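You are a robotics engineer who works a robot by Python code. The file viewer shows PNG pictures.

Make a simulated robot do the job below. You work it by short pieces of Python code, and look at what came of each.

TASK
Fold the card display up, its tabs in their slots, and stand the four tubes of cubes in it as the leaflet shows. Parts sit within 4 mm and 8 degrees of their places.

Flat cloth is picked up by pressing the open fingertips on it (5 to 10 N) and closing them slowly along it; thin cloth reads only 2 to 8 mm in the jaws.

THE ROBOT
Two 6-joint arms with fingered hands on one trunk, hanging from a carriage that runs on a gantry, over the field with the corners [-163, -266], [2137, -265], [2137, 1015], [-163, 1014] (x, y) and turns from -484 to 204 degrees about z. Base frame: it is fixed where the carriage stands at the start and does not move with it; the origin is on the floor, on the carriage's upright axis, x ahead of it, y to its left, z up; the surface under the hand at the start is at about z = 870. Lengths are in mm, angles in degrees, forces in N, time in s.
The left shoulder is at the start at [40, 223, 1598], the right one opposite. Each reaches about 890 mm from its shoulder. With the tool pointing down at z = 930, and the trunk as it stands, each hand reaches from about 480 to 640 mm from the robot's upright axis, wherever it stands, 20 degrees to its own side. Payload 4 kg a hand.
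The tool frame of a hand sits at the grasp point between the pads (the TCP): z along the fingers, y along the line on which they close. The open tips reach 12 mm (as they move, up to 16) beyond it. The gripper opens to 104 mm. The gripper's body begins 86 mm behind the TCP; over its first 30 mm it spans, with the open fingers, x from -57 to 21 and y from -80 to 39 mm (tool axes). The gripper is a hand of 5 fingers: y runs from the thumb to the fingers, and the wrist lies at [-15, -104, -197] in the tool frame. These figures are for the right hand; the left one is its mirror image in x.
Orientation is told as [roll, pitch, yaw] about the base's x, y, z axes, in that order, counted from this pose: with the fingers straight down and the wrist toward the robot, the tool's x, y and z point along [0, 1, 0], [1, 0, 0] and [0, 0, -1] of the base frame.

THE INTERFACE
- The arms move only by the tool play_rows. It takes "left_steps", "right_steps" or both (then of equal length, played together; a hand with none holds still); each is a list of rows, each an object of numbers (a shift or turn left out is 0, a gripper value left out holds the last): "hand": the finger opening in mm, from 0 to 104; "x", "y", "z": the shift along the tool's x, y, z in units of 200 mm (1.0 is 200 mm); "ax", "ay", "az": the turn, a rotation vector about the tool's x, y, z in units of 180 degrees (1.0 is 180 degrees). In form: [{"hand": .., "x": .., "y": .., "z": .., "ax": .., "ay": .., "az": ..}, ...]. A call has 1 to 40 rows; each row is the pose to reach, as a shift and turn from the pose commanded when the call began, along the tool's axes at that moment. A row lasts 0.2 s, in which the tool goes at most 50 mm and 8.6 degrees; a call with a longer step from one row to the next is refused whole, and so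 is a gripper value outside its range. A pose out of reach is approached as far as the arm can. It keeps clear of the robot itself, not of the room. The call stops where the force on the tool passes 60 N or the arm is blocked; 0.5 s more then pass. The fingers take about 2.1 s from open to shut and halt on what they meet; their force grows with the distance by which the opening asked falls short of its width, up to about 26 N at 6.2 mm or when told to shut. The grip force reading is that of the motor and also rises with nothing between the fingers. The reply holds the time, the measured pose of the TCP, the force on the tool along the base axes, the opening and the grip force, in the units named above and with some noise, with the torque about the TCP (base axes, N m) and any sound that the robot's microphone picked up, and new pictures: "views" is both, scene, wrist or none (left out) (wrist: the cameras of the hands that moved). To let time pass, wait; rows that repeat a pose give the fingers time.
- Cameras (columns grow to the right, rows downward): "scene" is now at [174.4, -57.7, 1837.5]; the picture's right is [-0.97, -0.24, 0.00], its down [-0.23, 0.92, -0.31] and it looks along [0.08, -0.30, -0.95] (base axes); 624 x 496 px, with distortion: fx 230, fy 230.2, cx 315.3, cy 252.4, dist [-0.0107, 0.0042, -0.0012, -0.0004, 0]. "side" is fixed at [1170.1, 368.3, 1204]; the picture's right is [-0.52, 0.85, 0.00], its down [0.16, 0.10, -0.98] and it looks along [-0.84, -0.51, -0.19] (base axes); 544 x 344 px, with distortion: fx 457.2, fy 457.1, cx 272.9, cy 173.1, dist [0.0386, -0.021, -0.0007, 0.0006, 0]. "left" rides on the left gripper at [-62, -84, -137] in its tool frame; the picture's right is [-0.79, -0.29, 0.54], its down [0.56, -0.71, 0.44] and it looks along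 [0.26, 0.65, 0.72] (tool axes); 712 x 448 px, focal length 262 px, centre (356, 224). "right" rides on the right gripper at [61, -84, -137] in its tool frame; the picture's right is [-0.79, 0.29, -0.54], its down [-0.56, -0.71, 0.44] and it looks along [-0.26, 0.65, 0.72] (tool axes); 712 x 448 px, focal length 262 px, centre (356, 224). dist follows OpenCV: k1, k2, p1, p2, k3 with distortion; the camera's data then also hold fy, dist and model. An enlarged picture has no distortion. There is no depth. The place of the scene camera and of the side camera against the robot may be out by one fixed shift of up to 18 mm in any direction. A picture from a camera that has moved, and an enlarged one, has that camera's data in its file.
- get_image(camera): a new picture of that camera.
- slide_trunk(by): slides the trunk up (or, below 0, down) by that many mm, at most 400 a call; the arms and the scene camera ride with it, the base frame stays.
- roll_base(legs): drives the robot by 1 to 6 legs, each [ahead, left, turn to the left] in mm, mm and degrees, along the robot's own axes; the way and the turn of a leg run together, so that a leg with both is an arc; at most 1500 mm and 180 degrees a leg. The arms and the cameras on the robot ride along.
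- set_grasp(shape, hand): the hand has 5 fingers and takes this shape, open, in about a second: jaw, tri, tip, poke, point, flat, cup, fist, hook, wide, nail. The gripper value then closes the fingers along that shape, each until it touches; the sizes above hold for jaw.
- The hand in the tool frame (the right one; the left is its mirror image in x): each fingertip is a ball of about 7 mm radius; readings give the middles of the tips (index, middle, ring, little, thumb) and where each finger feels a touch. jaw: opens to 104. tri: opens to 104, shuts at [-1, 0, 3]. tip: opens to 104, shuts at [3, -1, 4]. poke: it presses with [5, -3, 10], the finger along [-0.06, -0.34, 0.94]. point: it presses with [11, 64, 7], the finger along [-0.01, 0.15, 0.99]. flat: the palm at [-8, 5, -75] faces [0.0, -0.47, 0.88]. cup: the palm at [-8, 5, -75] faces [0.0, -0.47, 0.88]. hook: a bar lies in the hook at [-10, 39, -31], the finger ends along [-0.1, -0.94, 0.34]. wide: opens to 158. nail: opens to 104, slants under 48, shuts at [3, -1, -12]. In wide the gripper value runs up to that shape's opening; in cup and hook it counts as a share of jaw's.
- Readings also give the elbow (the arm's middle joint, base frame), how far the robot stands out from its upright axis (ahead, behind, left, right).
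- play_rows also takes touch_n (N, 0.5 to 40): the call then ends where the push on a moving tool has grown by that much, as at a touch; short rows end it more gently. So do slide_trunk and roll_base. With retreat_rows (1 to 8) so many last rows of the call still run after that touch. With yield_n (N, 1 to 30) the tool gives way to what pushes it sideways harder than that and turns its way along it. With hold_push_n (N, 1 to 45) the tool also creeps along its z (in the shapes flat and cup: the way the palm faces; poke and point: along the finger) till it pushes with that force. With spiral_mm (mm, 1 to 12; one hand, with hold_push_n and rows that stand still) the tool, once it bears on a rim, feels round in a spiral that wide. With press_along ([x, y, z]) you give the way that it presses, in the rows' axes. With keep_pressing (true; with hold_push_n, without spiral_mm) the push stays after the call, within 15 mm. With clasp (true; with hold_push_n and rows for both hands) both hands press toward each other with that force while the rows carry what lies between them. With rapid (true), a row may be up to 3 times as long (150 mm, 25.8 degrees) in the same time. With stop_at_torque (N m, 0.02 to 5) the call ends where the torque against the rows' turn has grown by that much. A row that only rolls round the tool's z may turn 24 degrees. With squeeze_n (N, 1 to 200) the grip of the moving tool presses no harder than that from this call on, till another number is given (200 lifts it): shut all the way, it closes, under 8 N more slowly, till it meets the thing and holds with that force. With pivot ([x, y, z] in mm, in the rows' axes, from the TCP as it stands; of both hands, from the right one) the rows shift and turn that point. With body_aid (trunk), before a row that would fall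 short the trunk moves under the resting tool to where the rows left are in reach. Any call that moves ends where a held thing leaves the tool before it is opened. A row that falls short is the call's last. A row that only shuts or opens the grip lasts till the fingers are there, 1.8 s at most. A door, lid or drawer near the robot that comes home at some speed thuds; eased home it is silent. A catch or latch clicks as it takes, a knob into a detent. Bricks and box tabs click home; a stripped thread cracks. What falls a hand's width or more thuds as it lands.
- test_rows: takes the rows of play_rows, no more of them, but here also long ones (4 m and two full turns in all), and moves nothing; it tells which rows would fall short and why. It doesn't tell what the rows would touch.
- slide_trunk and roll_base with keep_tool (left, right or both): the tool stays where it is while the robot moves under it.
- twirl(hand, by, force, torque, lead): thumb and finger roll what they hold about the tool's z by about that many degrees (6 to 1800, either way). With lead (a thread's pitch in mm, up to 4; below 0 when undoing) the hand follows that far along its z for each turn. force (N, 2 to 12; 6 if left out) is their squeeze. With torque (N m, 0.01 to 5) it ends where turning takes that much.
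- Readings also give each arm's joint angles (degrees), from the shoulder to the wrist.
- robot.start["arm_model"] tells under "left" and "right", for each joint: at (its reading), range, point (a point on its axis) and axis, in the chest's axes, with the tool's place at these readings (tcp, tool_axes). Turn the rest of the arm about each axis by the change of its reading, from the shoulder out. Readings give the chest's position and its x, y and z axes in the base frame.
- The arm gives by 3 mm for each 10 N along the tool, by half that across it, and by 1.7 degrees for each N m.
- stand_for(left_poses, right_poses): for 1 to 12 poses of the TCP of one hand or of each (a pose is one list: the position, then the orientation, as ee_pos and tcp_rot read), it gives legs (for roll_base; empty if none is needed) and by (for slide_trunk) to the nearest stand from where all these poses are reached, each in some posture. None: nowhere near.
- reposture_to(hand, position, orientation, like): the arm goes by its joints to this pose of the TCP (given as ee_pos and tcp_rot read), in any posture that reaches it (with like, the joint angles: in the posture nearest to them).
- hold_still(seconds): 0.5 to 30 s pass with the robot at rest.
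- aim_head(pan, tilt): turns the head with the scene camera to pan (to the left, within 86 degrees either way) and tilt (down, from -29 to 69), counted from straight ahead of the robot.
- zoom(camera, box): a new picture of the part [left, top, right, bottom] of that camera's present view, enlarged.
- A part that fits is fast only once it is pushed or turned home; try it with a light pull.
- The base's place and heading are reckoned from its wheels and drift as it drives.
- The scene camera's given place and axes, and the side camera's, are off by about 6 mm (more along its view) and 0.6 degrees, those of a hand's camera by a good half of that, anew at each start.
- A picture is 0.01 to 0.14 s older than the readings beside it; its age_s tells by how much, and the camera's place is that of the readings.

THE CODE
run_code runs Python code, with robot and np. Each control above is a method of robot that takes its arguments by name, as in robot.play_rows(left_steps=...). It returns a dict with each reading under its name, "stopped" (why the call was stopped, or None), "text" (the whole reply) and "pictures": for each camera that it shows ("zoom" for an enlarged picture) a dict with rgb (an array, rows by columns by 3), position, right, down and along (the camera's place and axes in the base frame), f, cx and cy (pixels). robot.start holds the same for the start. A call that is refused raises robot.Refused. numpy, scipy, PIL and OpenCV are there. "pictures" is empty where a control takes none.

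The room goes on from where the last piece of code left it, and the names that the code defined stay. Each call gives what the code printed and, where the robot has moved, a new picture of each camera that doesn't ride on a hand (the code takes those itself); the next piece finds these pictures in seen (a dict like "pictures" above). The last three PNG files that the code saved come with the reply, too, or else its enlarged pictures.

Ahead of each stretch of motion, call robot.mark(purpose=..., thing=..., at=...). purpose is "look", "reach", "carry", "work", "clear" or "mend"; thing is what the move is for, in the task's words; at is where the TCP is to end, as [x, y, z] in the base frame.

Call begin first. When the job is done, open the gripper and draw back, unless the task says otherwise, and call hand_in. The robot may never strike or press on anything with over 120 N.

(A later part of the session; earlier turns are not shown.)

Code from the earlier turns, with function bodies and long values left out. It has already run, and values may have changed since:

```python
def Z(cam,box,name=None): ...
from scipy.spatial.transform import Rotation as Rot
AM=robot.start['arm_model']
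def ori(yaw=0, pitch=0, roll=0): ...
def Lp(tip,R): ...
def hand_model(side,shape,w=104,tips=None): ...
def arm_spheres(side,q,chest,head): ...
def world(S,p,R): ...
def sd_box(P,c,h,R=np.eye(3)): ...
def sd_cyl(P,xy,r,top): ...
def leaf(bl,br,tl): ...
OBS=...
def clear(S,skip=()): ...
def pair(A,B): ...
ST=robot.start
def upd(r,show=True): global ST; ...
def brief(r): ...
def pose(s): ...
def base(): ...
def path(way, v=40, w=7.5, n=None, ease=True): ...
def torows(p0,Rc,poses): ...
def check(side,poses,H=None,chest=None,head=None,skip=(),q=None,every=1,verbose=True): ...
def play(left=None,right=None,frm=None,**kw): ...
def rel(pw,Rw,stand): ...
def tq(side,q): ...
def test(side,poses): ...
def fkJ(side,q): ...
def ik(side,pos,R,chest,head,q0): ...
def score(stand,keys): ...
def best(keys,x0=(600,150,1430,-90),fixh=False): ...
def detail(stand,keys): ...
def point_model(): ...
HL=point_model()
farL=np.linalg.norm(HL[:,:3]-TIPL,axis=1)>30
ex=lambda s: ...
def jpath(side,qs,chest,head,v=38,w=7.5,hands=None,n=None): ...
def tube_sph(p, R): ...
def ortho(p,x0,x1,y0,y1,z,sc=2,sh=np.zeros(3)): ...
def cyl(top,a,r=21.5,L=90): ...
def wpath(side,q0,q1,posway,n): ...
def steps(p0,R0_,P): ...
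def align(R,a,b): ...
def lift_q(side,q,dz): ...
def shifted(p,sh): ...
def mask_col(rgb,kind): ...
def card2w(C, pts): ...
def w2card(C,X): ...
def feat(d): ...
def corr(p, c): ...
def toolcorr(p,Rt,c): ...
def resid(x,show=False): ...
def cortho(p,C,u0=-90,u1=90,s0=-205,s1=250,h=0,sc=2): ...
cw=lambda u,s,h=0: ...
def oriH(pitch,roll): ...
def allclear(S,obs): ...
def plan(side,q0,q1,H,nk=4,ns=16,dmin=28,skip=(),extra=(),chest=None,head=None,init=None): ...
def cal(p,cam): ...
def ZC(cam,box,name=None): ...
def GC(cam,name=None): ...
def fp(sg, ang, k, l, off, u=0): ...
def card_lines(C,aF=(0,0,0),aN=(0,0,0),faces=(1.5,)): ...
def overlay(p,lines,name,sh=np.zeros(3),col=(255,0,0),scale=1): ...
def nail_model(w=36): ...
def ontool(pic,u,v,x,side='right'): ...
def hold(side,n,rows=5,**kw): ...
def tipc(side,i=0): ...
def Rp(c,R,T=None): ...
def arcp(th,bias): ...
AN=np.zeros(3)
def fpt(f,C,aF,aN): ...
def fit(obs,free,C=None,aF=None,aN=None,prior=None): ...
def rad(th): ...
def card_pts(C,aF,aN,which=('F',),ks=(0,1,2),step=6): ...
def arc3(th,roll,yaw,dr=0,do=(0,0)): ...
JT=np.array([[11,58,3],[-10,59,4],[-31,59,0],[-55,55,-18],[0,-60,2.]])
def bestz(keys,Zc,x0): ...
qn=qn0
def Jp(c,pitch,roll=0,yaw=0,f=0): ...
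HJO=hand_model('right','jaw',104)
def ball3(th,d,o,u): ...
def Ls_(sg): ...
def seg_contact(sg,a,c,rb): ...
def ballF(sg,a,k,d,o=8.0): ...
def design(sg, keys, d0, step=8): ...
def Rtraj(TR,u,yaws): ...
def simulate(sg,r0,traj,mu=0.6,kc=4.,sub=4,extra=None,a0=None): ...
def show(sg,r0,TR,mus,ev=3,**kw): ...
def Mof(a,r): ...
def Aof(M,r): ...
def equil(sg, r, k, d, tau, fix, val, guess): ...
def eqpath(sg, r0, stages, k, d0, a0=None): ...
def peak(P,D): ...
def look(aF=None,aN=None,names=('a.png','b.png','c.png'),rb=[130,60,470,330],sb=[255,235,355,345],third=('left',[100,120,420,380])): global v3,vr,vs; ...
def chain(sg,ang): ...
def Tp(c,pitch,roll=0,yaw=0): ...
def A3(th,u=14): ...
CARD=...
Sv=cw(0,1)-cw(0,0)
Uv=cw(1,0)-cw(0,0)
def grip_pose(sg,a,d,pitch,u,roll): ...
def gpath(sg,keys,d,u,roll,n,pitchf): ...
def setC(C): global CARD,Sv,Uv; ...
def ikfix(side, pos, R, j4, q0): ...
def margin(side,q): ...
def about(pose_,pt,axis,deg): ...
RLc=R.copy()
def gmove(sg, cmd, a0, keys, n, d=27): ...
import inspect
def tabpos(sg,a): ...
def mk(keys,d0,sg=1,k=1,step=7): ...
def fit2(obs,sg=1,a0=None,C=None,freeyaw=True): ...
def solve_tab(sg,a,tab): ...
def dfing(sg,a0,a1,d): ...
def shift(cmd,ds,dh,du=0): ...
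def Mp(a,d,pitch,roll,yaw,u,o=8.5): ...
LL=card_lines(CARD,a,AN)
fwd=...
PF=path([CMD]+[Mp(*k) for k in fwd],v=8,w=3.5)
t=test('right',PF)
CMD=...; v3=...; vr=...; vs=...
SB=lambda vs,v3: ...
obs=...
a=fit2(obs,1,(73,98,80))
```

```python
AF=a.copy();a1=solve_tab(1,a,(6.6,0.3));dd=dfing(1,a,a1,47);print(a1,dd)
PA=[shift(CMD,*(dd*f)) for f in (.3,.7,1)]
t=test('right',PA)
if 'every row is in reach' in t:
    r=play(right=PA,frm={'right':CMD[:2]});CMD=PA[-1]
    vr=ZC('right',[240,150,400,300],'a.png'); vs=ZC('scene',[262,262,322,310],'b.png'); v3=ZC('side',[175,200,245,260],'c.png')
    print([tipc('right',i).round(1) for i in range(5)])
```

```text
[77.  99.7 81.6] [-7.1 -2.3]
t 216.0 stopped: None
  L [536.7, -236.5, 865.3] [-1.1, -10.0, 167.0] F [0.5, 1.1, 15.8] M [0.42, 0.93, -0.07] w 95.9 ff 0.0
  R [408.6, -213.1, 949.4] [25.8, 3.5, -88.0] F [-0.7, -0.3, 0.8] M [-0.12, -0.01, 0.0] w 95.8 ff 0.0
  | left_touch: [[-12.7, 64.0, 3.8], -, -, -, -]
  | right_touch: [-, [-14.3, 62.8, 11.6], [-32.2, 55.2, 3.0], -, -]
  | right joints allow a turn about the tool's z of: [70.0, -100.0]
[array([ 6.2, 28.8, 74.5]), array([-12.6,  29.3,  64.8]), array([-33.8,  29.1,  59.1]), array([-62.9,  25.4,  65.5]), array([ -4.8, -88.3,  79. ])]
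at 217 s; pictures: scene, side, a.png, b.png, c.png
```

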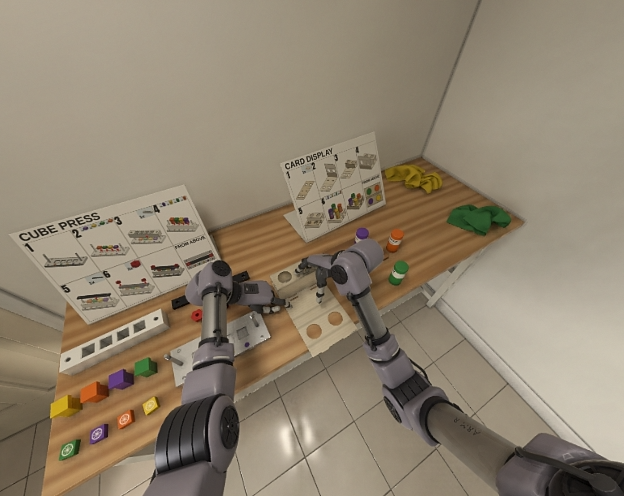

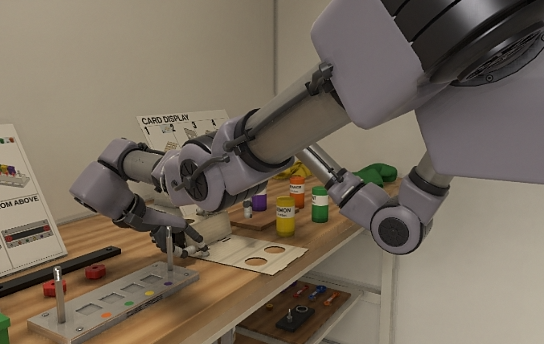

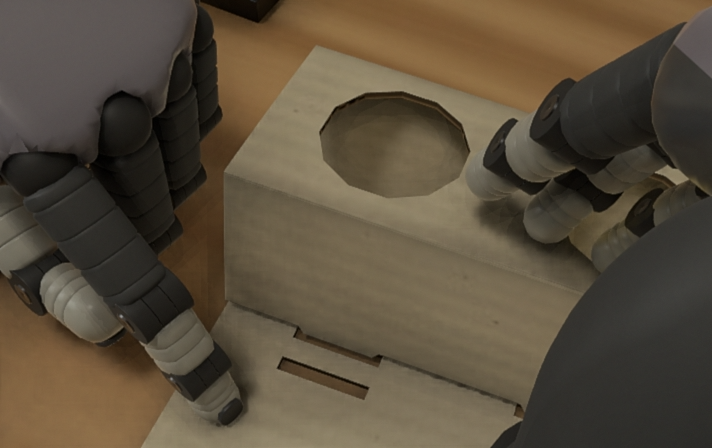

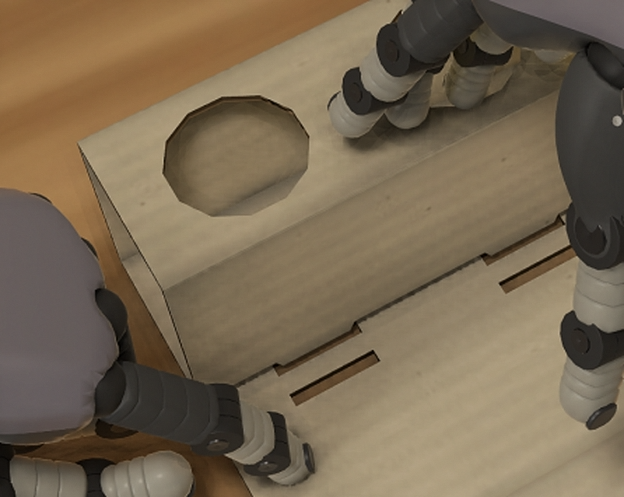

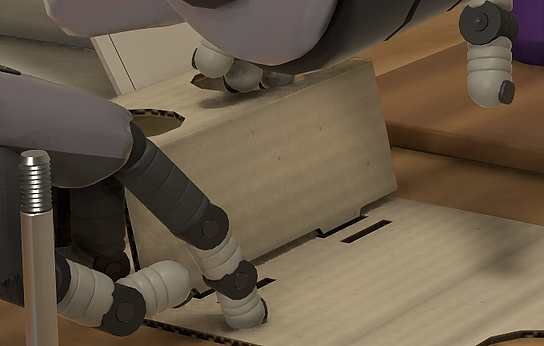

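```python
PA=[shift(CMD,*d) for d in [(-1.5,-0.8),(-3.5,-1.8),(-6,-2.5),(-9,-2.8),(-11.5,-2.8),(-12.5,-2.8)]]
t=test('right',PA)
if 'every row is in reach' in t:
    r=play(right=PA,frm={'right':CMD[:2]});CMD=PA[-1]; print(r['text'][-600:])
    vr=ZC('right',[240,150,400,300],'a.png'); vs=ZC('scene',[262,262,322,310],'b.png'); v3=ZC('side',[175,200,245,260],'c.png')
    print([tipc('right',i).round(1) for i in range(5)])
```

```text
t 221.4 stopped: None
  L [536.2, -236.7, 866.2] [-1.1, -10.1, 166.8] F [0.6, 2.4, 15.9] M [0.43, 0.97, -0.15] w 95.9 ff 0.0
  R [406.3, -202.7, 947.8] [25.7, 3.1, -87.9] F [-0.9, -4.1, 2.8] M [-0.23, 0.09, 0.06] w 95.4 ff 0.1
  | left_touch: [[-12.0, 62.7, 3.7], -, -, -, -]
  | right_touch: [-, -, [-33.3, 59.0, 3.7], -, -]
  | right joints allow a turn about the tool's z of: [70.0, -100.0]
  | heard: click, click
.6], [-9.2, 57.4, 4.7], [-31.3, 62.2, 0.0], [-54.9, 55.2, -18.2], [0.2, -59.1, 1.2]]
right_touch: [-, -, [-33.3, 59.0, 3.7], -, -]
right_joint angles: [18.2, 5.2, 0.0, 112.2, 26.1, -93.1, 18.3]
right_elbow: [350.1, 161.0, 962.5]
right joints allow a turn about the tool's z of: [70.0, -100.0]
trunk travel left (down, up): [-452.0, 348.0]
robot x, y, heading: [605.5, 341.4, -89.1]
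stands out: [677.0, 94.0, 294.0, 351.0]
chest position: [602.6, 340.3, 1279.1]
chest axes: [[0.0131, -0.9999, 0.0015], [0.9999, 0.0131, -0.0003], [0.0003, 0.0015, 1.0]]
head pan, tilt: [-29.9, 52.0]
heard: click, click
[array([ 4.4, 18.3, 73.3]), array([-13.6,  17.1,  63.5]), array([-35.5,  21.7,  57.9]), array([-64.7,  15.1,  64.4]), array([ -6.9, -98.8,  77. ])]
at 223 s; pictures: scene, side, a.png, b.png, c.png
```

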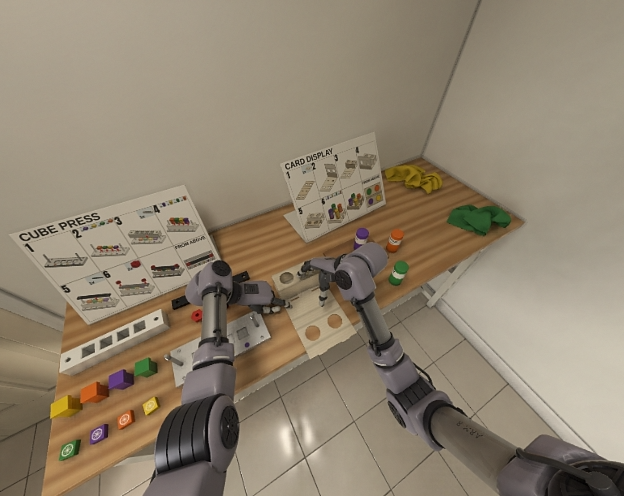

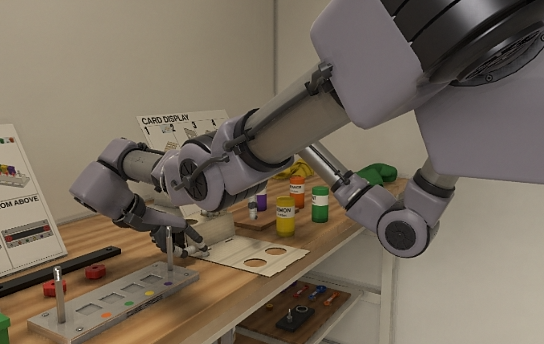

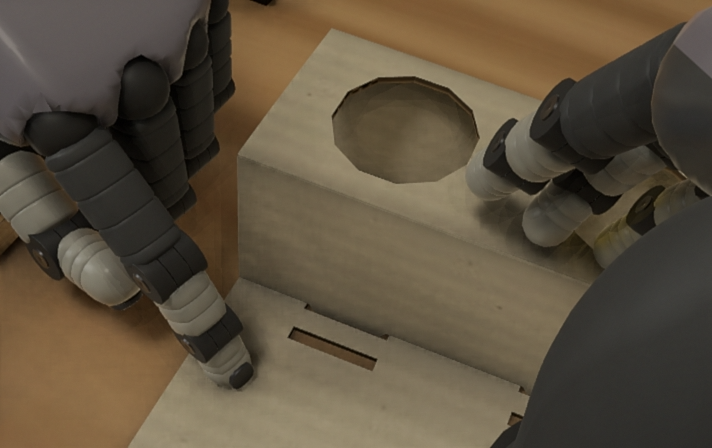

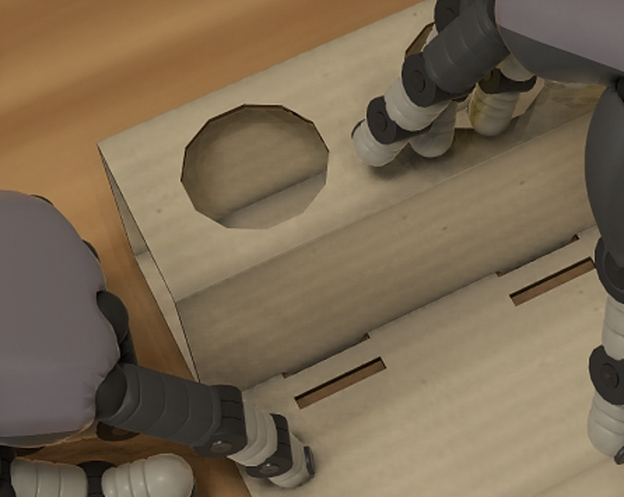

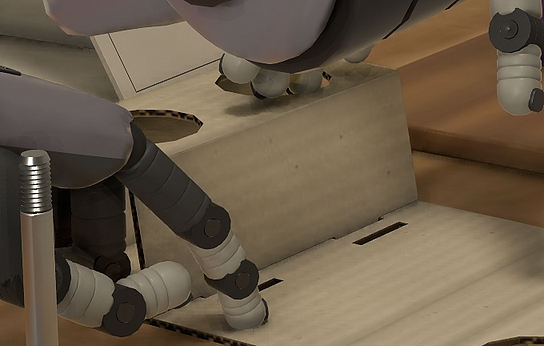

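```python
AF=np.array([90,90,90.])
vs=ZC('scene',[262,250,372,362],'a.png'); v3=ZC('side',[175,200,315,288],'b.png'); vl=ZC('left',[300,30,560,194],'c.png')
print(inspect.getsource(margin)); print(qn); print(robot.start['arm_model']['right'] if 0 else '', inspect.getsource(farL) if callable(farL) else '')
```

```text
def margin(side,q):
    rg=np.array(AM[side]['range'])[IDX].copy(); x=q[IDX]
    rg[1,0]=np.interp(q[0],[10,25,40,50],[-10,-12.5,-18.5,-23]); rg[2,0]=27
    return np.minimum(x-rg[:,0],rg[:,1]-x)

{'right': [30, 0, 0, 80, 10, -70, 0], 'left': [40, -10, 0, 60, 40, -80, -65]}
at 226 s; pictures: a.png, b.png, c.png
```

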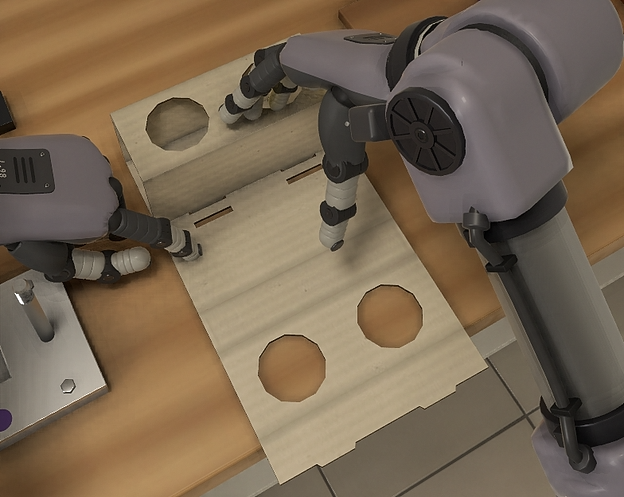

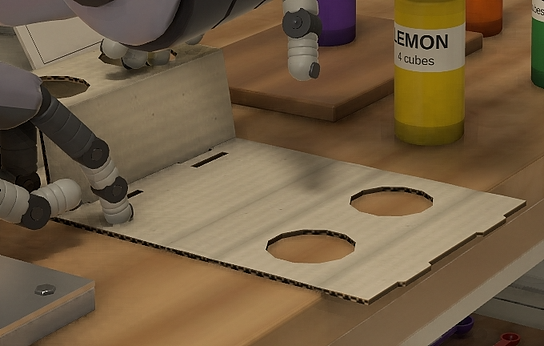

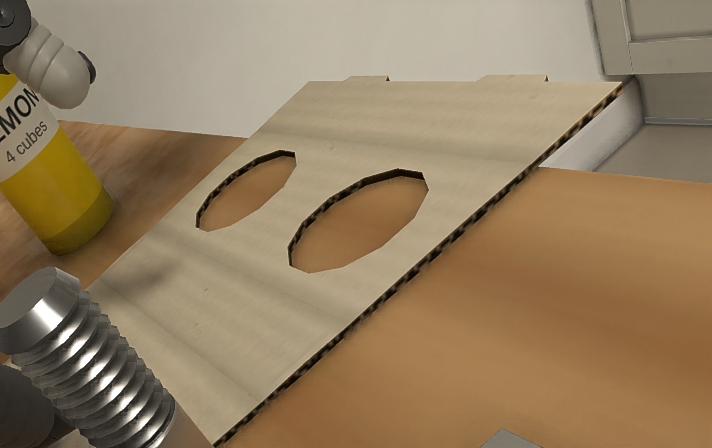

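```python
obs=[(vs,('N',2,30.5,78),280,483),(vs,('N',2,30.5,-78),487,366),(vs,('N',1,31,38),292,368),(vs,('N',1,31,-38),390,316),(vs,('F',1,0,78,-1.5),110,113),(vs,('F',2,0,78,-1.5),144,181),(vs,('F',1,31,38,-1.5),177,123),(vs,('F',1,0,-78,-1.5),299,34),(vs,('B',38,-6),214,216),(vs,('B',-38,-6),304,174),
(v3,('N',2,30.5,78),368,299),(v3,('N',2,30.5,-78),527,200),(v3,('N',1,31,38),311,246),(v3,('N',1,31,-38),392,201),(v3,('B',-38,-6),210,160),(v3,('F',2,0,-78,-1.5),223,50),
(vl,('N',2,30.5,78),621,82),(vl,('N',2,30.5,-78),307,81)]
C1,a,_=fit(obs,[0,1,2,3,4,5],C=[415,-240,-1],aF=AF)
LL=card_lines(C1,a,AN);overlay(vs,LL,'a.png');overlay(v3,LL,'b.png');overlay(vl,LL,'c.png')
print(Sv,Uv)
```

```text
C [412.41, -237.33, -1.59] F [ 79.4  99.1 134.6] N [0. 0. 0.] res [ 0.6  1.3  1.4  0.8  0.2 -0.5  0.1 -0.4  0.   0.3 -0.6  0.8  0.3 -0.1  0.5 -0.9 -0.2  0.4  0.7 -0.3  0.2  0.2 -0.1  0.2 -0.2 -0.3 -0.3 -0.2 -0.4
 -0.6 -0.4 -0.3  0.9  2.4  0.8  1.8]
[ 0. -1.  0.] [1. 0. 0.]
at 226 s; pictures: a.png, b.png, c.png
```

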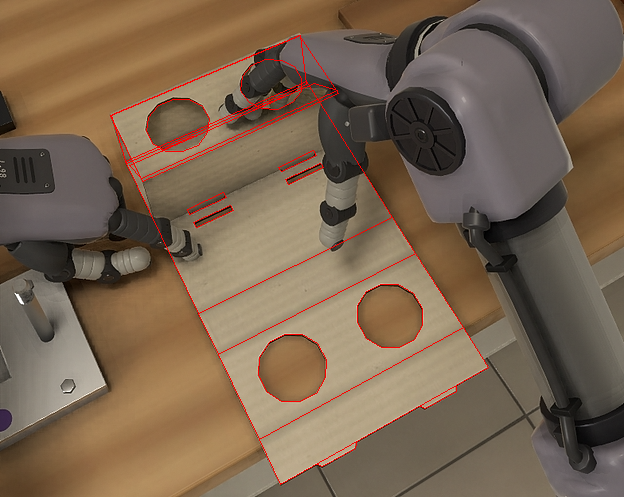

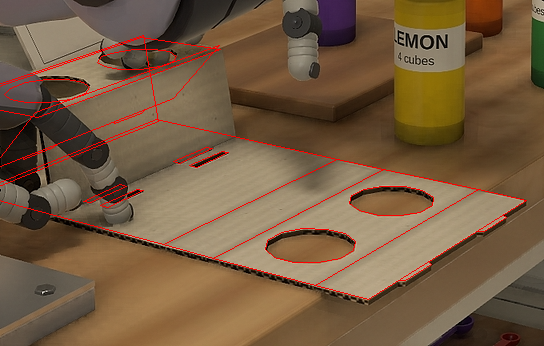

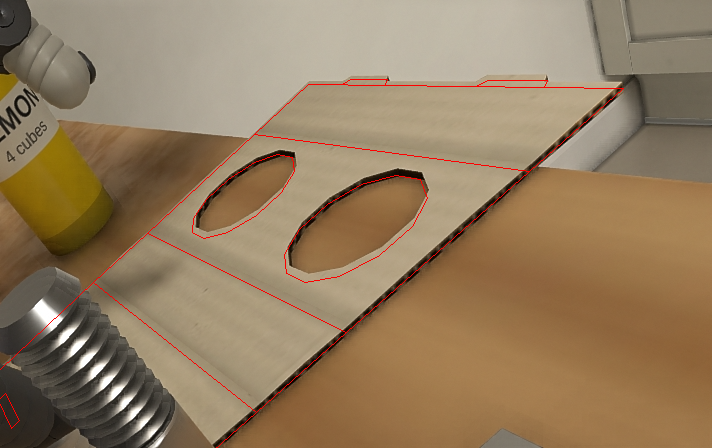

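```python
setC(C1); AF=np.array([79.5,99.5,80.5])
v30=ZC('side',[205,205,265,243],'a.png')
PA=[shift(CMD,*d) for d in [(2,0),(4,0),(4.5,0)]]
r=play(right=PA,frm={'right':CMD[:2]});CMD=PA[-1]
v31=ZC('side',[205,205,265,243],'b.png')
vr=ZC('right',[270,215,350,275],'c.png')
print([tipc('right',i).round(1) for i in range(5)])
```

```text
t 229.1 stopped: None
  L [536.5, -236.8, 866.0] [-1.1, -10.0, 166.9] F [1.2, 0.7, 15.4] M [0.44, 0.96, -0.08] w 95.9 ff 0.0
  R [407.0, -204.1, 946.4] [25.7, 3.3, -88.1] F [-0.9, -0.8, 3.6] M [-0.15, 0.1, -0.01] w 95.2 ff 0.1
  | left_touch: [[-13.0, 63.9, 4.3], -, -, -, -]
  | right_touch: [-, -, [-31.6, 54.0, 3.9], -, -]
  | right joints allow a turn about the tool's z of: [70.0, -100.0]
[array([ 8.9, 24.2, 71.7]), array([-11. ,  26.6,  62.5]), array([-30.8,  25.4,  56.3]), array([-60.3,  25. ,  62.8]), array([ -9.2, -92.1,  75.8])]
at 230 s; pictures: scene, side, a.png, b.png, c.png
```

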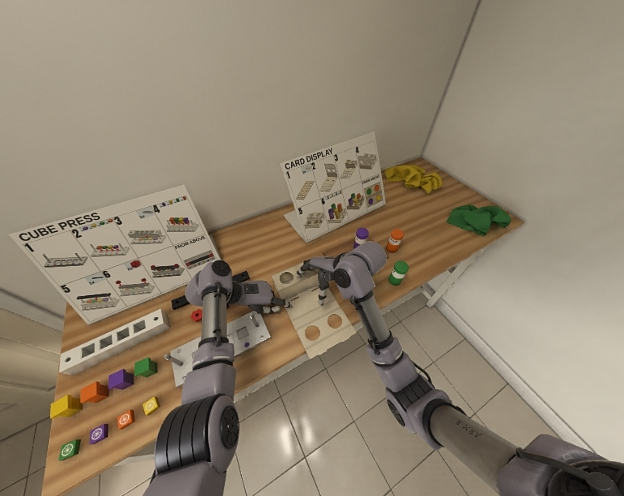

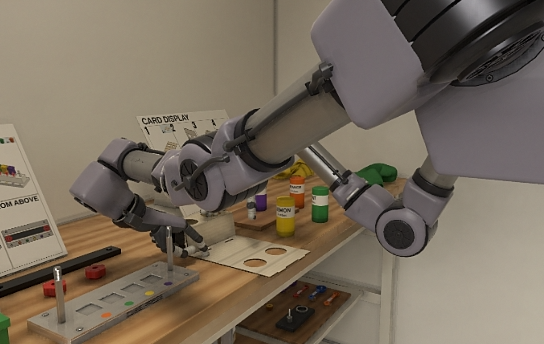

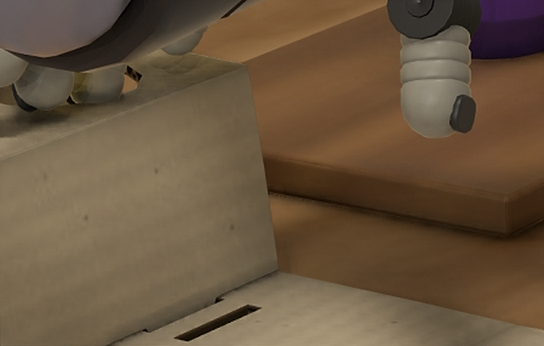

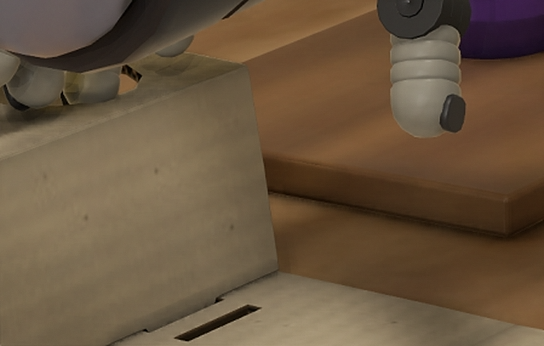

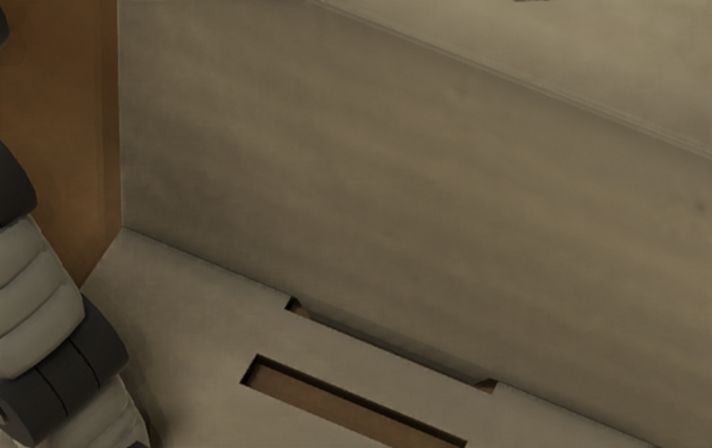

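```python
robot.mark(purpose='work',thing='tall box of the card display, tabs pressed home',at=[float(x) for x in shift(CMD,-8,-4)[0]])
PA=[shift(CMD,*d) for d in [(-0.5,-1.5),(-1.5,-3),(-3.5,-4),(-6,-4.3),(-8,-4.3),(-8,-4.3),(-8,-4.3)]]
r=play(right=PA,frm={'right':CMD[:2]});CMD=PA[-1]
v32=ZC('side',[205,205,265,243],'a.png')
vr=ZC('right',[240,150,400,300],'b.png')
print([tipc('right',i).round(1) for i in range(5)])
```

```text
t 232.1 stopped: None
  L [536.4, -237.0, 866.1] [-1.2, -10.0, 166.8] F [1.2, 3.6, 16.6] M [0.4, 0.96, -0.2] w 95.9 ff 0.1
  R [405.2, -200.0, 944.6] [25.7, 2.4, -88.1] F [-0.9, -6.7, 6.8] M [-0.53, 0.07, 0.0] w 95.7 ff 0.0
  | left_mean force: [0.66, 2.79, 16.18]
  | left_touch: [[-12.4, 64.5, 4.3], -, -, -, -]
  | right_mean force: [-1.16, -5.55, 6.84]
  | right_touch: [-, [-13.7, 65.1, 10.7], [-32.2, 57.8, 2.9], -, -]
  | right joints allow a turn about the tool's z of: [70.0, -100.0]
[array([ 7. , 20.2, 70.8]), array([-11.9,  25.1,  62. ]), array([-32.3,  24.8,  56.2]), array([-62.2,  21.1,  61.9]), array([-11.1, -96.1,  73.1])]
at 233 s; pictures: scene, side, a.png, b.png
```

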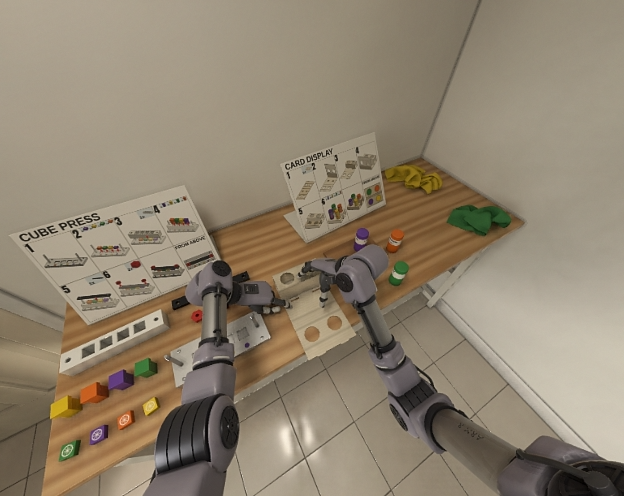

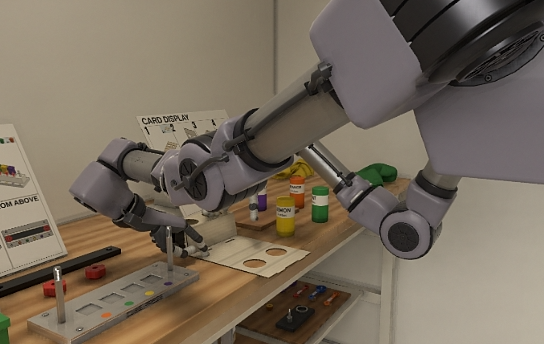

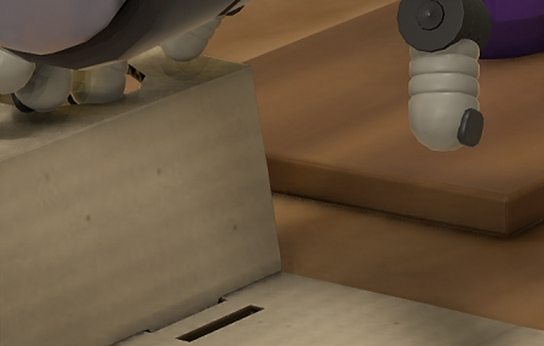

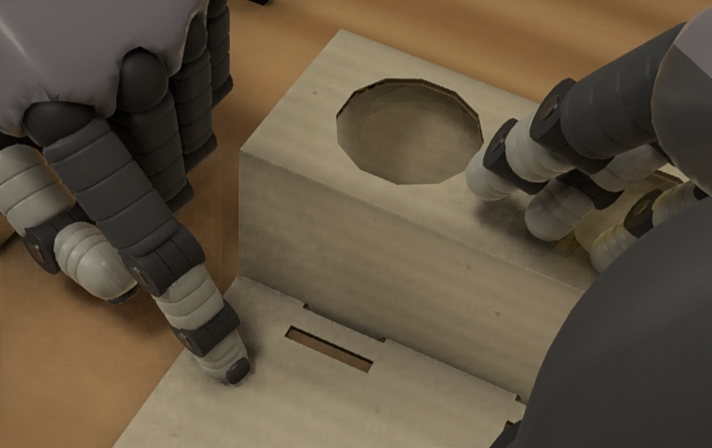

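```python
a_=Z('scene',[282,135,342,195],'a.png'); b_=Z('scene',[295,180,355,240],'b.png'); c_=Z('scene',[330,130,392,225],'c.png')
```

```text
at 236 s; pictures: a.png, b.png, c.png
```

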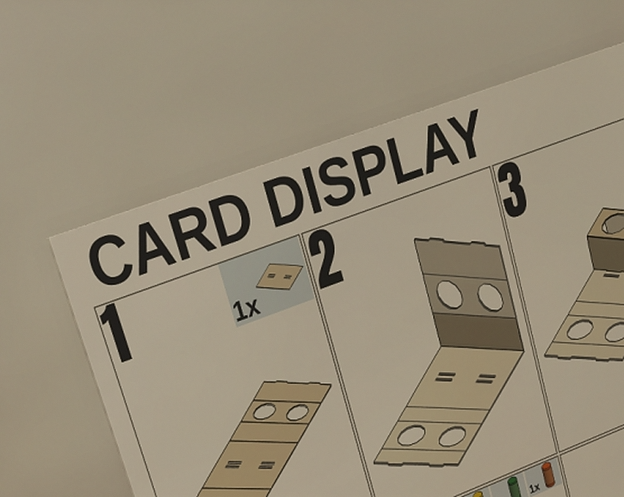

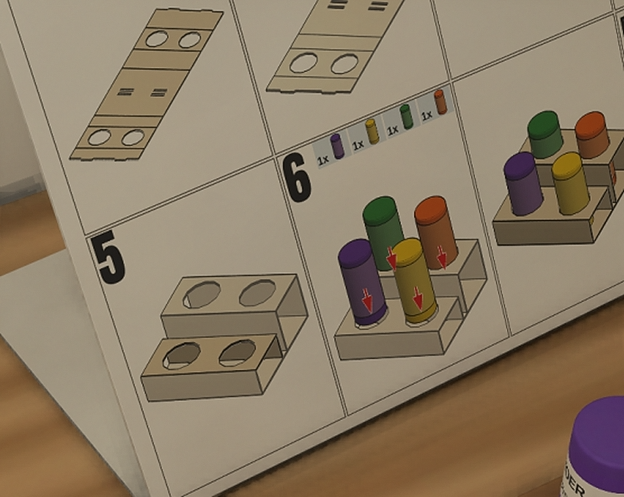

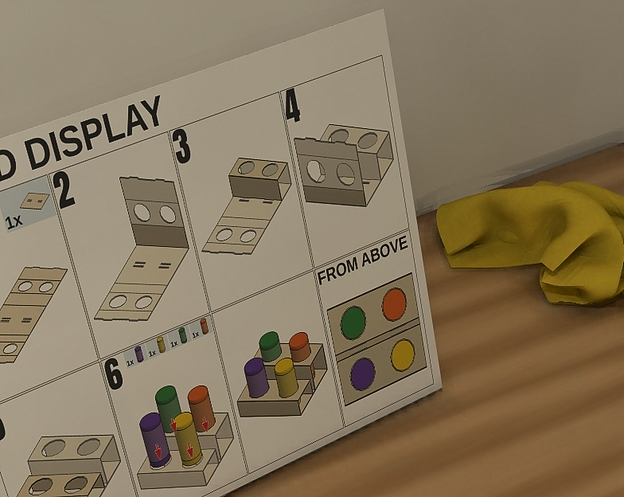

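```python
print(tipc('left').round(1))
robot.mark(purpose='mend',thing='leaning tall box of the card display',at=[float(x) for x in shift(CMD,-9,-2)[0]])
r=hold('left',30,rows=6)
print(tipc('left').round(1))
PA=[shift(CMD,*d) for d in [(-1,-1),(-3,-2),(-5,-2.3),(-7,-2.5),(-8,-2.5),(-8,-2.5),(-8,-2.5)]]
r=play(right=PA,frm={'right':CMD[:2]});CMD=PA[-1]
v32=ZC('side',[205,205,265,243],'a.png')
vr=ZC('right',[240,150,400,300],'b.png')
print([tipc('right',i).round(1) for i in range(5)])
```

```text
[ 65.6 -26.8   4.7]
t 237.8 stopped: None
  L [538.3, -238.1, 862.4] [-1.2, -11.5, 166.4] F [6.5, 3.5, 29.0] M [0.75, 1.79, -0.38] w 0.1 ff 0.1
  R [405.2, -199.7, 944.9] [25.4, 2.4, -88.1] F [-2.4, -3.2, 8.9] M [-0.51, 0.17, -0.06] w 95.3 ff 0.0
  | left_mean force: [5.84, 3.07, 25.86]
  | left_touch: [[-12.9, 66.0, 2.6], -, -, -, -]
  | right_mean force: [-2.46, -1.9, 9.01]
  | right_touch: [-, [-13.4, 62.6, 10.8], [-31.4, 56.6, 3.2], -, -]
  | left joints allow a turn about the tool's z of: [0.0, -10.0]
[ 66.3 -27.5   3.3]
t 240.0 stopped: None
  L [536.2, -238.7, 862.7] [-1.1, -11.9, 166.1] F [4.4, 6.6, 30.9] M [0.79, 1.83, -0.52] w 0.1 ff 0.1
  R [406.4, -195.8, 944.5] [25.3, 1.6, -87.9] F [-3.0, -9.2, 9.5] M [-0.77, 0.3, 0.07] w 95.1 ff 0.0
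  | left_mean force: [4.94, 6.09, 30.3]
  | left_touch: [[-13.1, 64.8, 4.6], -, -, -, -]
  | right_mean force: [-2.27, -7.64, 10.23]
  | right_touch: [-, [-12.9, 60.9, 10.6], [-31.7, 59.9, 2.4], -, -]
  | right joints allow a turn about the tool's z of: [70.0, -100.0]
[array([ 8.3, 15.9, 71.5]), array([-10.5,  16.6,  62.2]), array([-30.6,  21.7,  56.6]), array([-60.9,  17.2,  63. ]), array([ -10.3, -100.4,   72.2])]
at 241 s; pictures: scene, side, a.png, b.png
```

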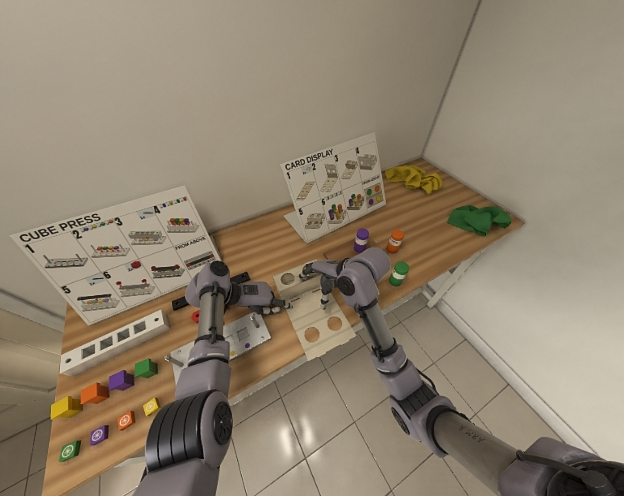

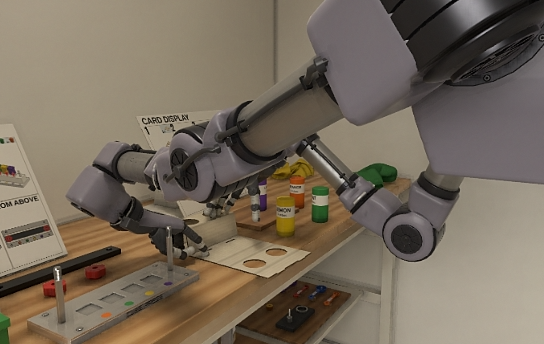

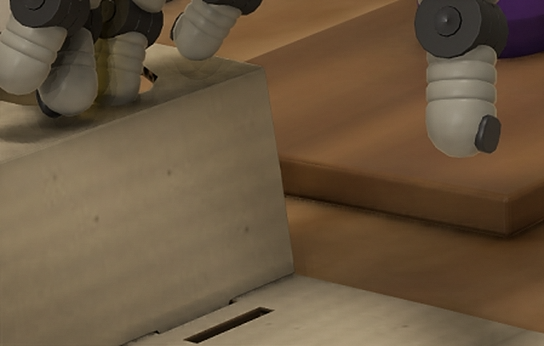

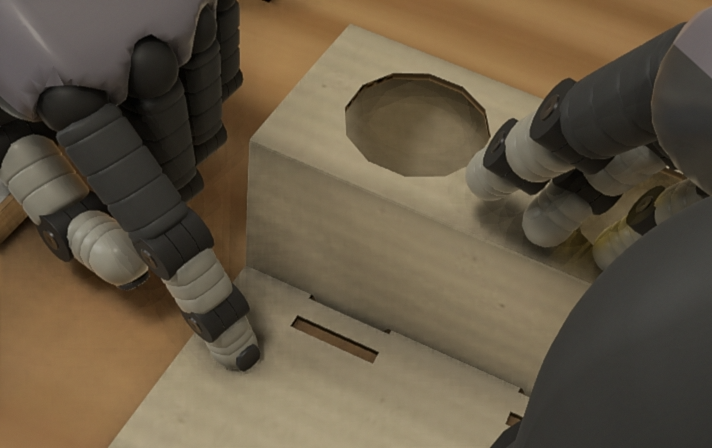

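```python
vs=ZC('scene',[262,250,372,362],'a.png'); v3=ZC('side',[175,200,315,288],'b.png')
print(np.array(AM['left']['range']).tolist()); print(ST['left_joint angles'],ST['right_joint angles'],base())
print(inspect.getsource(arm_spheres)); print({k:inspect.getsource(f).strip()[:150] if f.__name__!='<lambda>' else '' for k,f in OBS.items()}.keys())
```

```text
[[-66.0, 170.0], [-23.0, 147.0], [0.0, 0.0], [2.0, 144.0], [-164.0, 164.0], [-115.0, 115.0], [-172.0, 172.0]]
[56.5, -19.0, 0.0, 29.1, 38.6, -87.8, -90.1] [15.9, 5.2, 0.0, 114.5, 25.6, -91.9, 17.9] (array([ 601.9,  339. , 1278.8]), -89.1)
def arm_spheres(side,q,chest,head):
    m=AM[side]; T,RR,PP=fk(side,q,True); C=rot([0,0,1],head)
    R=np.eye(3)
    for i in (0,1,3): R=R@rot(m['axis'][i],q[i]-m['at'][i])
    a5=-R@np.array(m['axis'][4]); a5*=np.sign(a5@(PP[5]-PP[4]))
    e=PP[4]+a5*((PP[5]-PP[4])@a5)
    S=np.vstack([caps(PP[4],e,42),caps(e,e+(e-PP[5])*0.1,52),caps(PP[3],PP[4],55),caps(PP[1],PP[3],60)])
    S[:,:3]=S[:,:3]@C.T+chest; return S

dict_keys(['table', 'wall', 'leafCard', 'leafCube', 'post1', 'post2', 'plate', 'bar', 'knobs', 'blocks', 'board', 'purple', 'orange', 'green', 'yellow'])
at 243 s; pictures: a.png, b.png
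```

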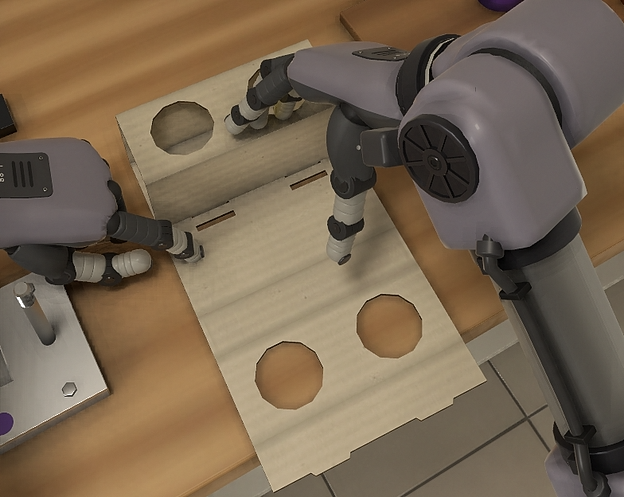

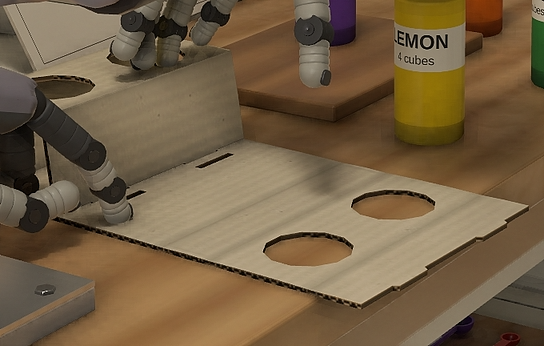

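```python
obs=[(vs,('N',2,30.5,78),273,491),(vs,('N',2,30.5,-78),486,381),(vs,('N',1,31,38),289,375),(vs,('N',1,31,-38),389,326),(vs,('F',1,0,78,-1.5),116,115),(vs,('F',1,31,38,-1.5),182,127),(vs,('F',1,0,-78,-1.5),308,40),(vs,('B',38,-6),216,220),(vs,('B',-38,-6),308,180),
(v3,('N',2,30.5,78),359,303),(v3,('N',2,30.5,-78),529,206),(v3,('N',1,31,38),308,249),(v3,('N',1,31,-38),393,204),(v3,('B',-38,-6),215,160),(v3,('F',2,0,-78,-1.5),231,52)]
C1,a,_=fit(obs,[0,1,2,3,4],C=[410,-235,-4],aF=AF)
setC(C1)
JL=JT*np.array([-1,1,1])
def LT(c,pitch,yaw=-90,roll=0): return (cw(*c),ori(CARD[2]+yaw,pitch,roll))
def thumbL(tip,w,pitch,yaw=-90,roll=0):
    R=ori(CARD[2]+yaw,pitch,roll);return (cw(*tip)-R@np.array([0,-(8+w/2),2.7]),R)
for pit in (32,40):
  keys={'left':[thumbL((70,27,40),17,pit),thumbL((70,17,60),17,pit),LT((125,27,80),pit)],'right':[Jp((18,-10,7),16,22,8,f=4),Jp((18,-10,40),16,22,8,f=4)]}
  print('pitch',pit);detail((*base()[0],base()[1]),keys)
  for Zc in (1230,1280,1340): print(Zc);bestz(keys,Zc,[580,300])
```

```text
C [411.99, -235.17, -3.61] F [ 80.5 100.1  80.5] N [0. 0. 0.] res [-0.1  0.9  0.4  0.2 -0.2 -0.4 -0.1 -0.3 -0.3 -0.1  0.3  0.1  0.  -0.5 -0.2  0.1  0.5 -0.1  0.4  0.4  0.  -0.2 -0.5 -0.4 -0.2  0.1 -0.4 -0.   0.3
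 -0.1]
pitch 32
   l [ 468. -266.  924.] e0 [ 58. -18.  30.  59. -79. -87.] m 3.0 wrist [ 659. -293. 1036.] elb [ 722.    9. 1130.]
   l [ 468. -256.  944.] e0 [ 50. -20.  47.  55. -85. -79.] m 3.0 wrist [ 660. -283. 1056.] elb [ 713.   32. 1096.]
   l [ 535. -270.  953.] e0 [ 51. -13.  50.  60. -90. -78.] m 10.0 wrist [ 727. -297. 1065.] elb [ 751.   23. 1090.]
   r [ 435. -283.  898.] e0 [ 18.  -2.  97.  19. -63.  -0.] m 9.0 wrist [ 342. -141. 1043.] elb [396. 162. 961.]
   r [ 435. -283.  931.] e0 [ 20.  -3. 101.  18. -68.   1.] m 9.0 wrist [ 342. -141. 1076.] elb [397. 152. 965.]
1230
    (array([665., 376.]), -100, array([10.,  9., 16., 10., 10.]))
1280
    (array([670., 356.]), -100, array([ 9.,  8., 14.,  9.,  9.]))
1340
    (array([665., 330.]), -100, array([ 8.,  5., 11.,  7.,  7.]))
pitch 40
   l [ 469. -266.  926.] e3 [ 63. -16.  16.  72. -77. -98.] m -11.0 wrist [ 677. -290. 1011.] elb [ 738.   -2. 1142.]
   l [ 470. -256.  946.] e0 [ 51. -17.  43.  66. -83. -83.] m 6.0 wrist [ 675. -284. 1030.] elb [ 729.   27. 1094.]
   l [ 535. -270.  953.] e0 [ 51. -11.  45.  70. -89. -83.] m 12.0 wrist [ 740. -298. 1037.] elb [ 766.   19. 1091.]
   r [ 435. -283.  898.] e0 [ 18.  -2.  97.  19. -63.  -0.] m 9.0 wrist [ 342. -141. 1043.] elb [396. 162. 961.]
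   r [ 435. -283.  931.] e0 [ 20.  -3. 101.  18. -68.   1.] m 9.0 wrist [ 342. -141. 1076.] elb [397. 152. 965.]
1230
    (array([677., 368.]), -100, array([11., 10., 17., 11., 11.]))
1280
    (array([677., 347.]), -100, array([11.,  8., 14.,  9., 10.]))
1340
    (array([670., 319.]), -100, array([ 9.,  6., 11.,  7.,  7.]))
at 243 s; pictures: none, as the robot has not moved
```

```python
ch,hd=base()
pit=35
keys={'left':[thumbL((70,27,40),17,pit),thumbL((70,17,60),17,pit),LT((125,27,80),pit),LT((125,27,125),pit)],'right':[Jp((18,-10,7),16,22,8,f=4),Jp((18,-10,40),16,22,8,f=4)]}
for dz in (-30,-60): print(dz);detail((ch[0],ch[1],ch[2]+dz,hd),keys)
ch2=ch+[0,0,-50]
def HJ(side,w): return hand_model(side,'jaw',w)
for w,tip in ((104,(160,27,30)),(45,(86,27,30)),(45,(76,27,32)),(17,(70,27,40))):
    p,R=thumbL(tip,w,pit);S,q=check('left',[(p,R)],H=HJ('left',w),chest=ch2,head=hd,q=np.array(qn['left'],float));S=S[0]
    SR,qr=check('right',keys['right'][:1],H=HJO,chest=ch2,head=hd,verbose=False);SR=SR[0]
    print(w,'TCP',w2card(CARD,p).round(1),'pair',round(pair(S,SR)),'card',round(pair(S,card_pts(CARD,AF,AN))),'R-card',round(pair(SR,card_pts(CARD,AF,AN))),'R-card sq',round(pair(SR,card_pts(CARD,(90,90,90),AN))),clear(SR))
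print(np.round(HJO[::4],0))
```

```text
-30
   l [ 468. -266.  925.] e0 [ 54. -18.  41.  60. -83. -81.] m 5.0 wrist [ 665. -293. 1026.] elb [ 722.   19. 1081.]
   l [ 469. -256.  945.] e0 [ 50. -20.  52.  58. -87. -75.] m 3.0 wrist [ 666. -283. 1046.] elb [ 715.   34. 1061.]
   l [ 535. -270.  953.] e0 [ 50. -13.  55.  64. -92. -74.] m 10.0 wrist [ 732. -297. 1055.] elb [ 755.   24. 1058.]
   l [ 535. -270.  998.] e0 [ 51. -13.  61.  64. -95. -67.] m 10.0 wrist [ 732. -297. 1100.] elb [ 751.   22. 1062.]
   r [ 435. -283.  898.] e0 [ 19.  -3. 101.  18. -68.   1.] m 9.0 wrist [ 342. -141. 1043.] elb [397. 153. 935.]
   r [ 435. -283.  931.] e0 [ 22.  -3. 104.  17. -73.   3.] m 9.0 wrist [ 342. -141. 1076.] elb [398. 141. 940.]
-60
   l [ 468. -266.  925.] e0 [ 53. -19.  49.  59. -86. -75.] m 4.0 wrist [ 665. -293. 1026.] elb [ 717.   24. 1046.]
   l [ 469. -256.  945.] e0 [ 50. -20.  57.  57. -89. -70.] m 3.0 wrist [ 666. -283. 1046.] elb [ 711.   35. 1033.]
   l [ 535. -270.  953.] e0 [ 51. -13.  60.  63. -94. -70.] m 10.0 wrist [ 732. -297. 1055.] elb [ 752.   23. 1030.]
   l [ 535. -270.  998.] e0 [ 52. -13.  65.  64. -96. -63.] m 10.0 wrist [ 732. -297. 1100.] elb [ 750.   18. 1038.]
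   r [ 435. -283.  898.] e0 [ 21.  -3. 104.  17. -72.   3.] m 9.0 wrist [ 342. -141. 1043.] elb [398. 143. 910.]
   r [ 435. -283.  931.] e0 [ 24.  -3. 106.  17. -77.   5.] m 9.0 wrist [ 342. -141. 1076.] elb [400. 129. 917.]
left n 1 ikerr 0.1 margin (np.float64(9.0), 'J1', 0) clear (19, 'plate', 0) q end [ 51. -14.  55.  62. -92. -73.]
104 TCP [112.4  27.   66.6] pair 29 card 35 R-card 7 R-card sq 3 (3, 'table')
left n 1 ikerr 0.0 margin (np.float64(4.6), 'J1', 0) clear (15, 'post1', 0) q end [ 53. -18.  47.  60. -86. -77.]
45 TCP [62.6 27.  49.7] pair 3 card 2 R-card 7 R-card sq 3 (3, 'table')
left n 1 ikerr 0.0 margin (np.float64(3.7), 'J1', 0) clear (9, 'post1', 0) q end [ 53. -19.  45.  59. -85. -77.]
45 TCP [52.6 27.  51.7] pair -5 card 3 R-card 7 R-card sq 3 (3, 'table')
left n 1 ikerr 0.0 margin (np.float64(4.2), 'J1', 0) clear (13, 'post1', 0) q end [ 53. -19.  46.  59. -85. -77.]
17 TCP [58.  27.  51.7] pair 8 card -4 R-card 7 R-card sq 3 (3, 'table')
[[ -15. -116. -213.   47.]
 [  61.  -84. -137.   17.]
 [ -40.  -45. -125.   19.]
 [ -40.   20.  -84.   19.]
 [ -18.    4.  -94.   19.]
 [   4.  -12. -104.   19.]
 [  11.   36.  -66.   11.]
 [  11.   52.  -36.   10.]
 [  11.   56.  -10.    8.]
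 [ -10.   36.  -70.   11.]
 [ -10.   54.  -37.   11.]
 [ -10.   56.  -19.    9.]
 [ -10.   59.    4.    7.]
 [ -31.   46.  -49.   11.]
 [ -31.   54.  -26.    9.]
 [ -31.   59.    0.    7.]
 [ -52.   40.  -57.   11.]
 [ -54.   50.  -37.    9.]
 [   0.  -33. -100.   19.]
 [   0.  -48.  -55.   13.]
 [   0.  -52.  -36.   10.]
 [   0.  -57.  -11.    8.]]
at 243 s; pictures: none, as the robot has not moved
```

```python
pl,Rl=pose('left'); CL=(pl+np.array([-0.7,-0.9,-14]),RLc)
print('rot diff',np.degrees(Rot.from_matrix(RLc.T@Rl).as_rotvec()).round(1))
RT=lambda u,s,h:Jp((u,s,h),16,26,0,f=4)
preL=LT((116,27,74+30),pit)
wl=[CL,(CL[0]+[0,0,14],RLc),(CL[0]+[0,0,38],RLc),(CL[0]+[4,-8,62],RLc),preL]
PLa=[CL]*3+path(wl,v=14,w=5)
wr=[CMD,shift(CMD,8,1),shift(CMD,13,6),shift(CMD,16,22),RT(10,-10,38+30)]
PRa=[shift(CMD,4,0.3),shift(CMD,8,1),shift(CMD,12,4)]+path(wr[2:],v=14,w=4,n=len(PLa)-3)
print(len(PLa),len(PRa))
SLs,ql=check('left',PLa,H=HL);SRs,qr=check('right',PRa,H=HJO)
CP=card_pts(CARD,AF,AN)
print('pair',[round(pair(a_,b_)) for a_,b_ in zip(SLs,SRs)]);print('L-card',[round(pair(a_,CP)) for a_ in SLs]);print('R-card',[round(pair(a_,CP)) for a_ in SRs]);print([clear(S,('table',)) for S in SLs][::2])
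print(robot.test_rows(left_steps=torows(*CL,PLa),right_steps=torows(*CMD[:2],PRa))['text'])
ch2=ch+[0,0,-30];SR=check('right',[RT(10,-10,7)],H=HJO,chest=ch2,head=hd)[0][0]
for w,tip in ((104,(160,27,30)),(45,(86,27,30)),(38,(78,27,33)),(17,(70,27,40))):
    p,R=thumbL(tip,w,pit);S=check('left',[(p,R)],H=HJ('left',w),chest=ch2,head=hd,q=np.array(qn['left'],float),verbose=False)[0][0]
    print(w,'pair',round(pair(S,SR)),'card',round(pair(S,CP)),'R-card',round(pair(SR,CP)),'R-card sq',round(pair(SR,card_pts(CARD,(90,90,90),AN))),clear(S))
```

```text
rot diff [-3.8 -0.2  1.3]
16 16
left n 16 ikerr 0.2 margin (np.float64(-0.9), 'J2', 2) clear (-16, 'table', 0) q end [ 51. -13.  53.  63. -91. -75.]
right n 16 ikerr 0.2 margin (np.float64(11.3), 'J1', 15) clear (45, 'table', 0) q end [ 19.  -0. 105.  18. -68.  12.]
pair [67, 69, 72, 72, 71, 70, 69, 71, 70, 69, 66, 65, 65, 66, 66, 66]
L-card [7, 7, 7, 7, 6, 6, 8, 17, 22, 24, 33, 45, 56, 67, 77, 82]
R-card [-6, -7, -4, -1, 6, 11, 15, 17, 16, 17, 19, 22, 26, 31, 25, 21]
[(-3, 'plate'), (-3, 'plate'), (16, 'plate'), (22, 'post1'), (29, 'post1'), (36, 'post1'), (44, 'post1'), (50, 'post1')]
every row is in reach
left fingertips at the last pose, as now bent (base frame): [[479.0, -249.0, 1010.0], [567.0, -276.0, 1017.0], [572.0, -293.0, 1020.0], [574.0, -309.0, 1023.0], [521.0, -246.0, 1014.0]]
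right fingertips at the last pose, as now bent (base frame): [[427.0, -337.0, 977.0], [408.0, -340.0, 968.0], [388.0, -339.0, 962.0], [358.0, -333.0, 967.0], [423.0, -225.0, 942.0]]
right n 1 ikerr 0.0 margin (np.float64(11.0), 'J1', 0) clear (3, 'table', 0) q end [ 17.  -0. 102.  19. -63.  10.]
104 pair 53 card 35 R-card -2 R-card sq 2 (19, 'plate')
45 pair 28 card 2 R-card -2 R-card sq 2 (15, 'post1')
38 pair 25 card 1 R-card -2 R-card sq 2 (12, 'post1')
17 pair 31 card -4 R-card -2 R-card sq 2 (13, 'post1')
at 246 s; pictures: scene, side
```

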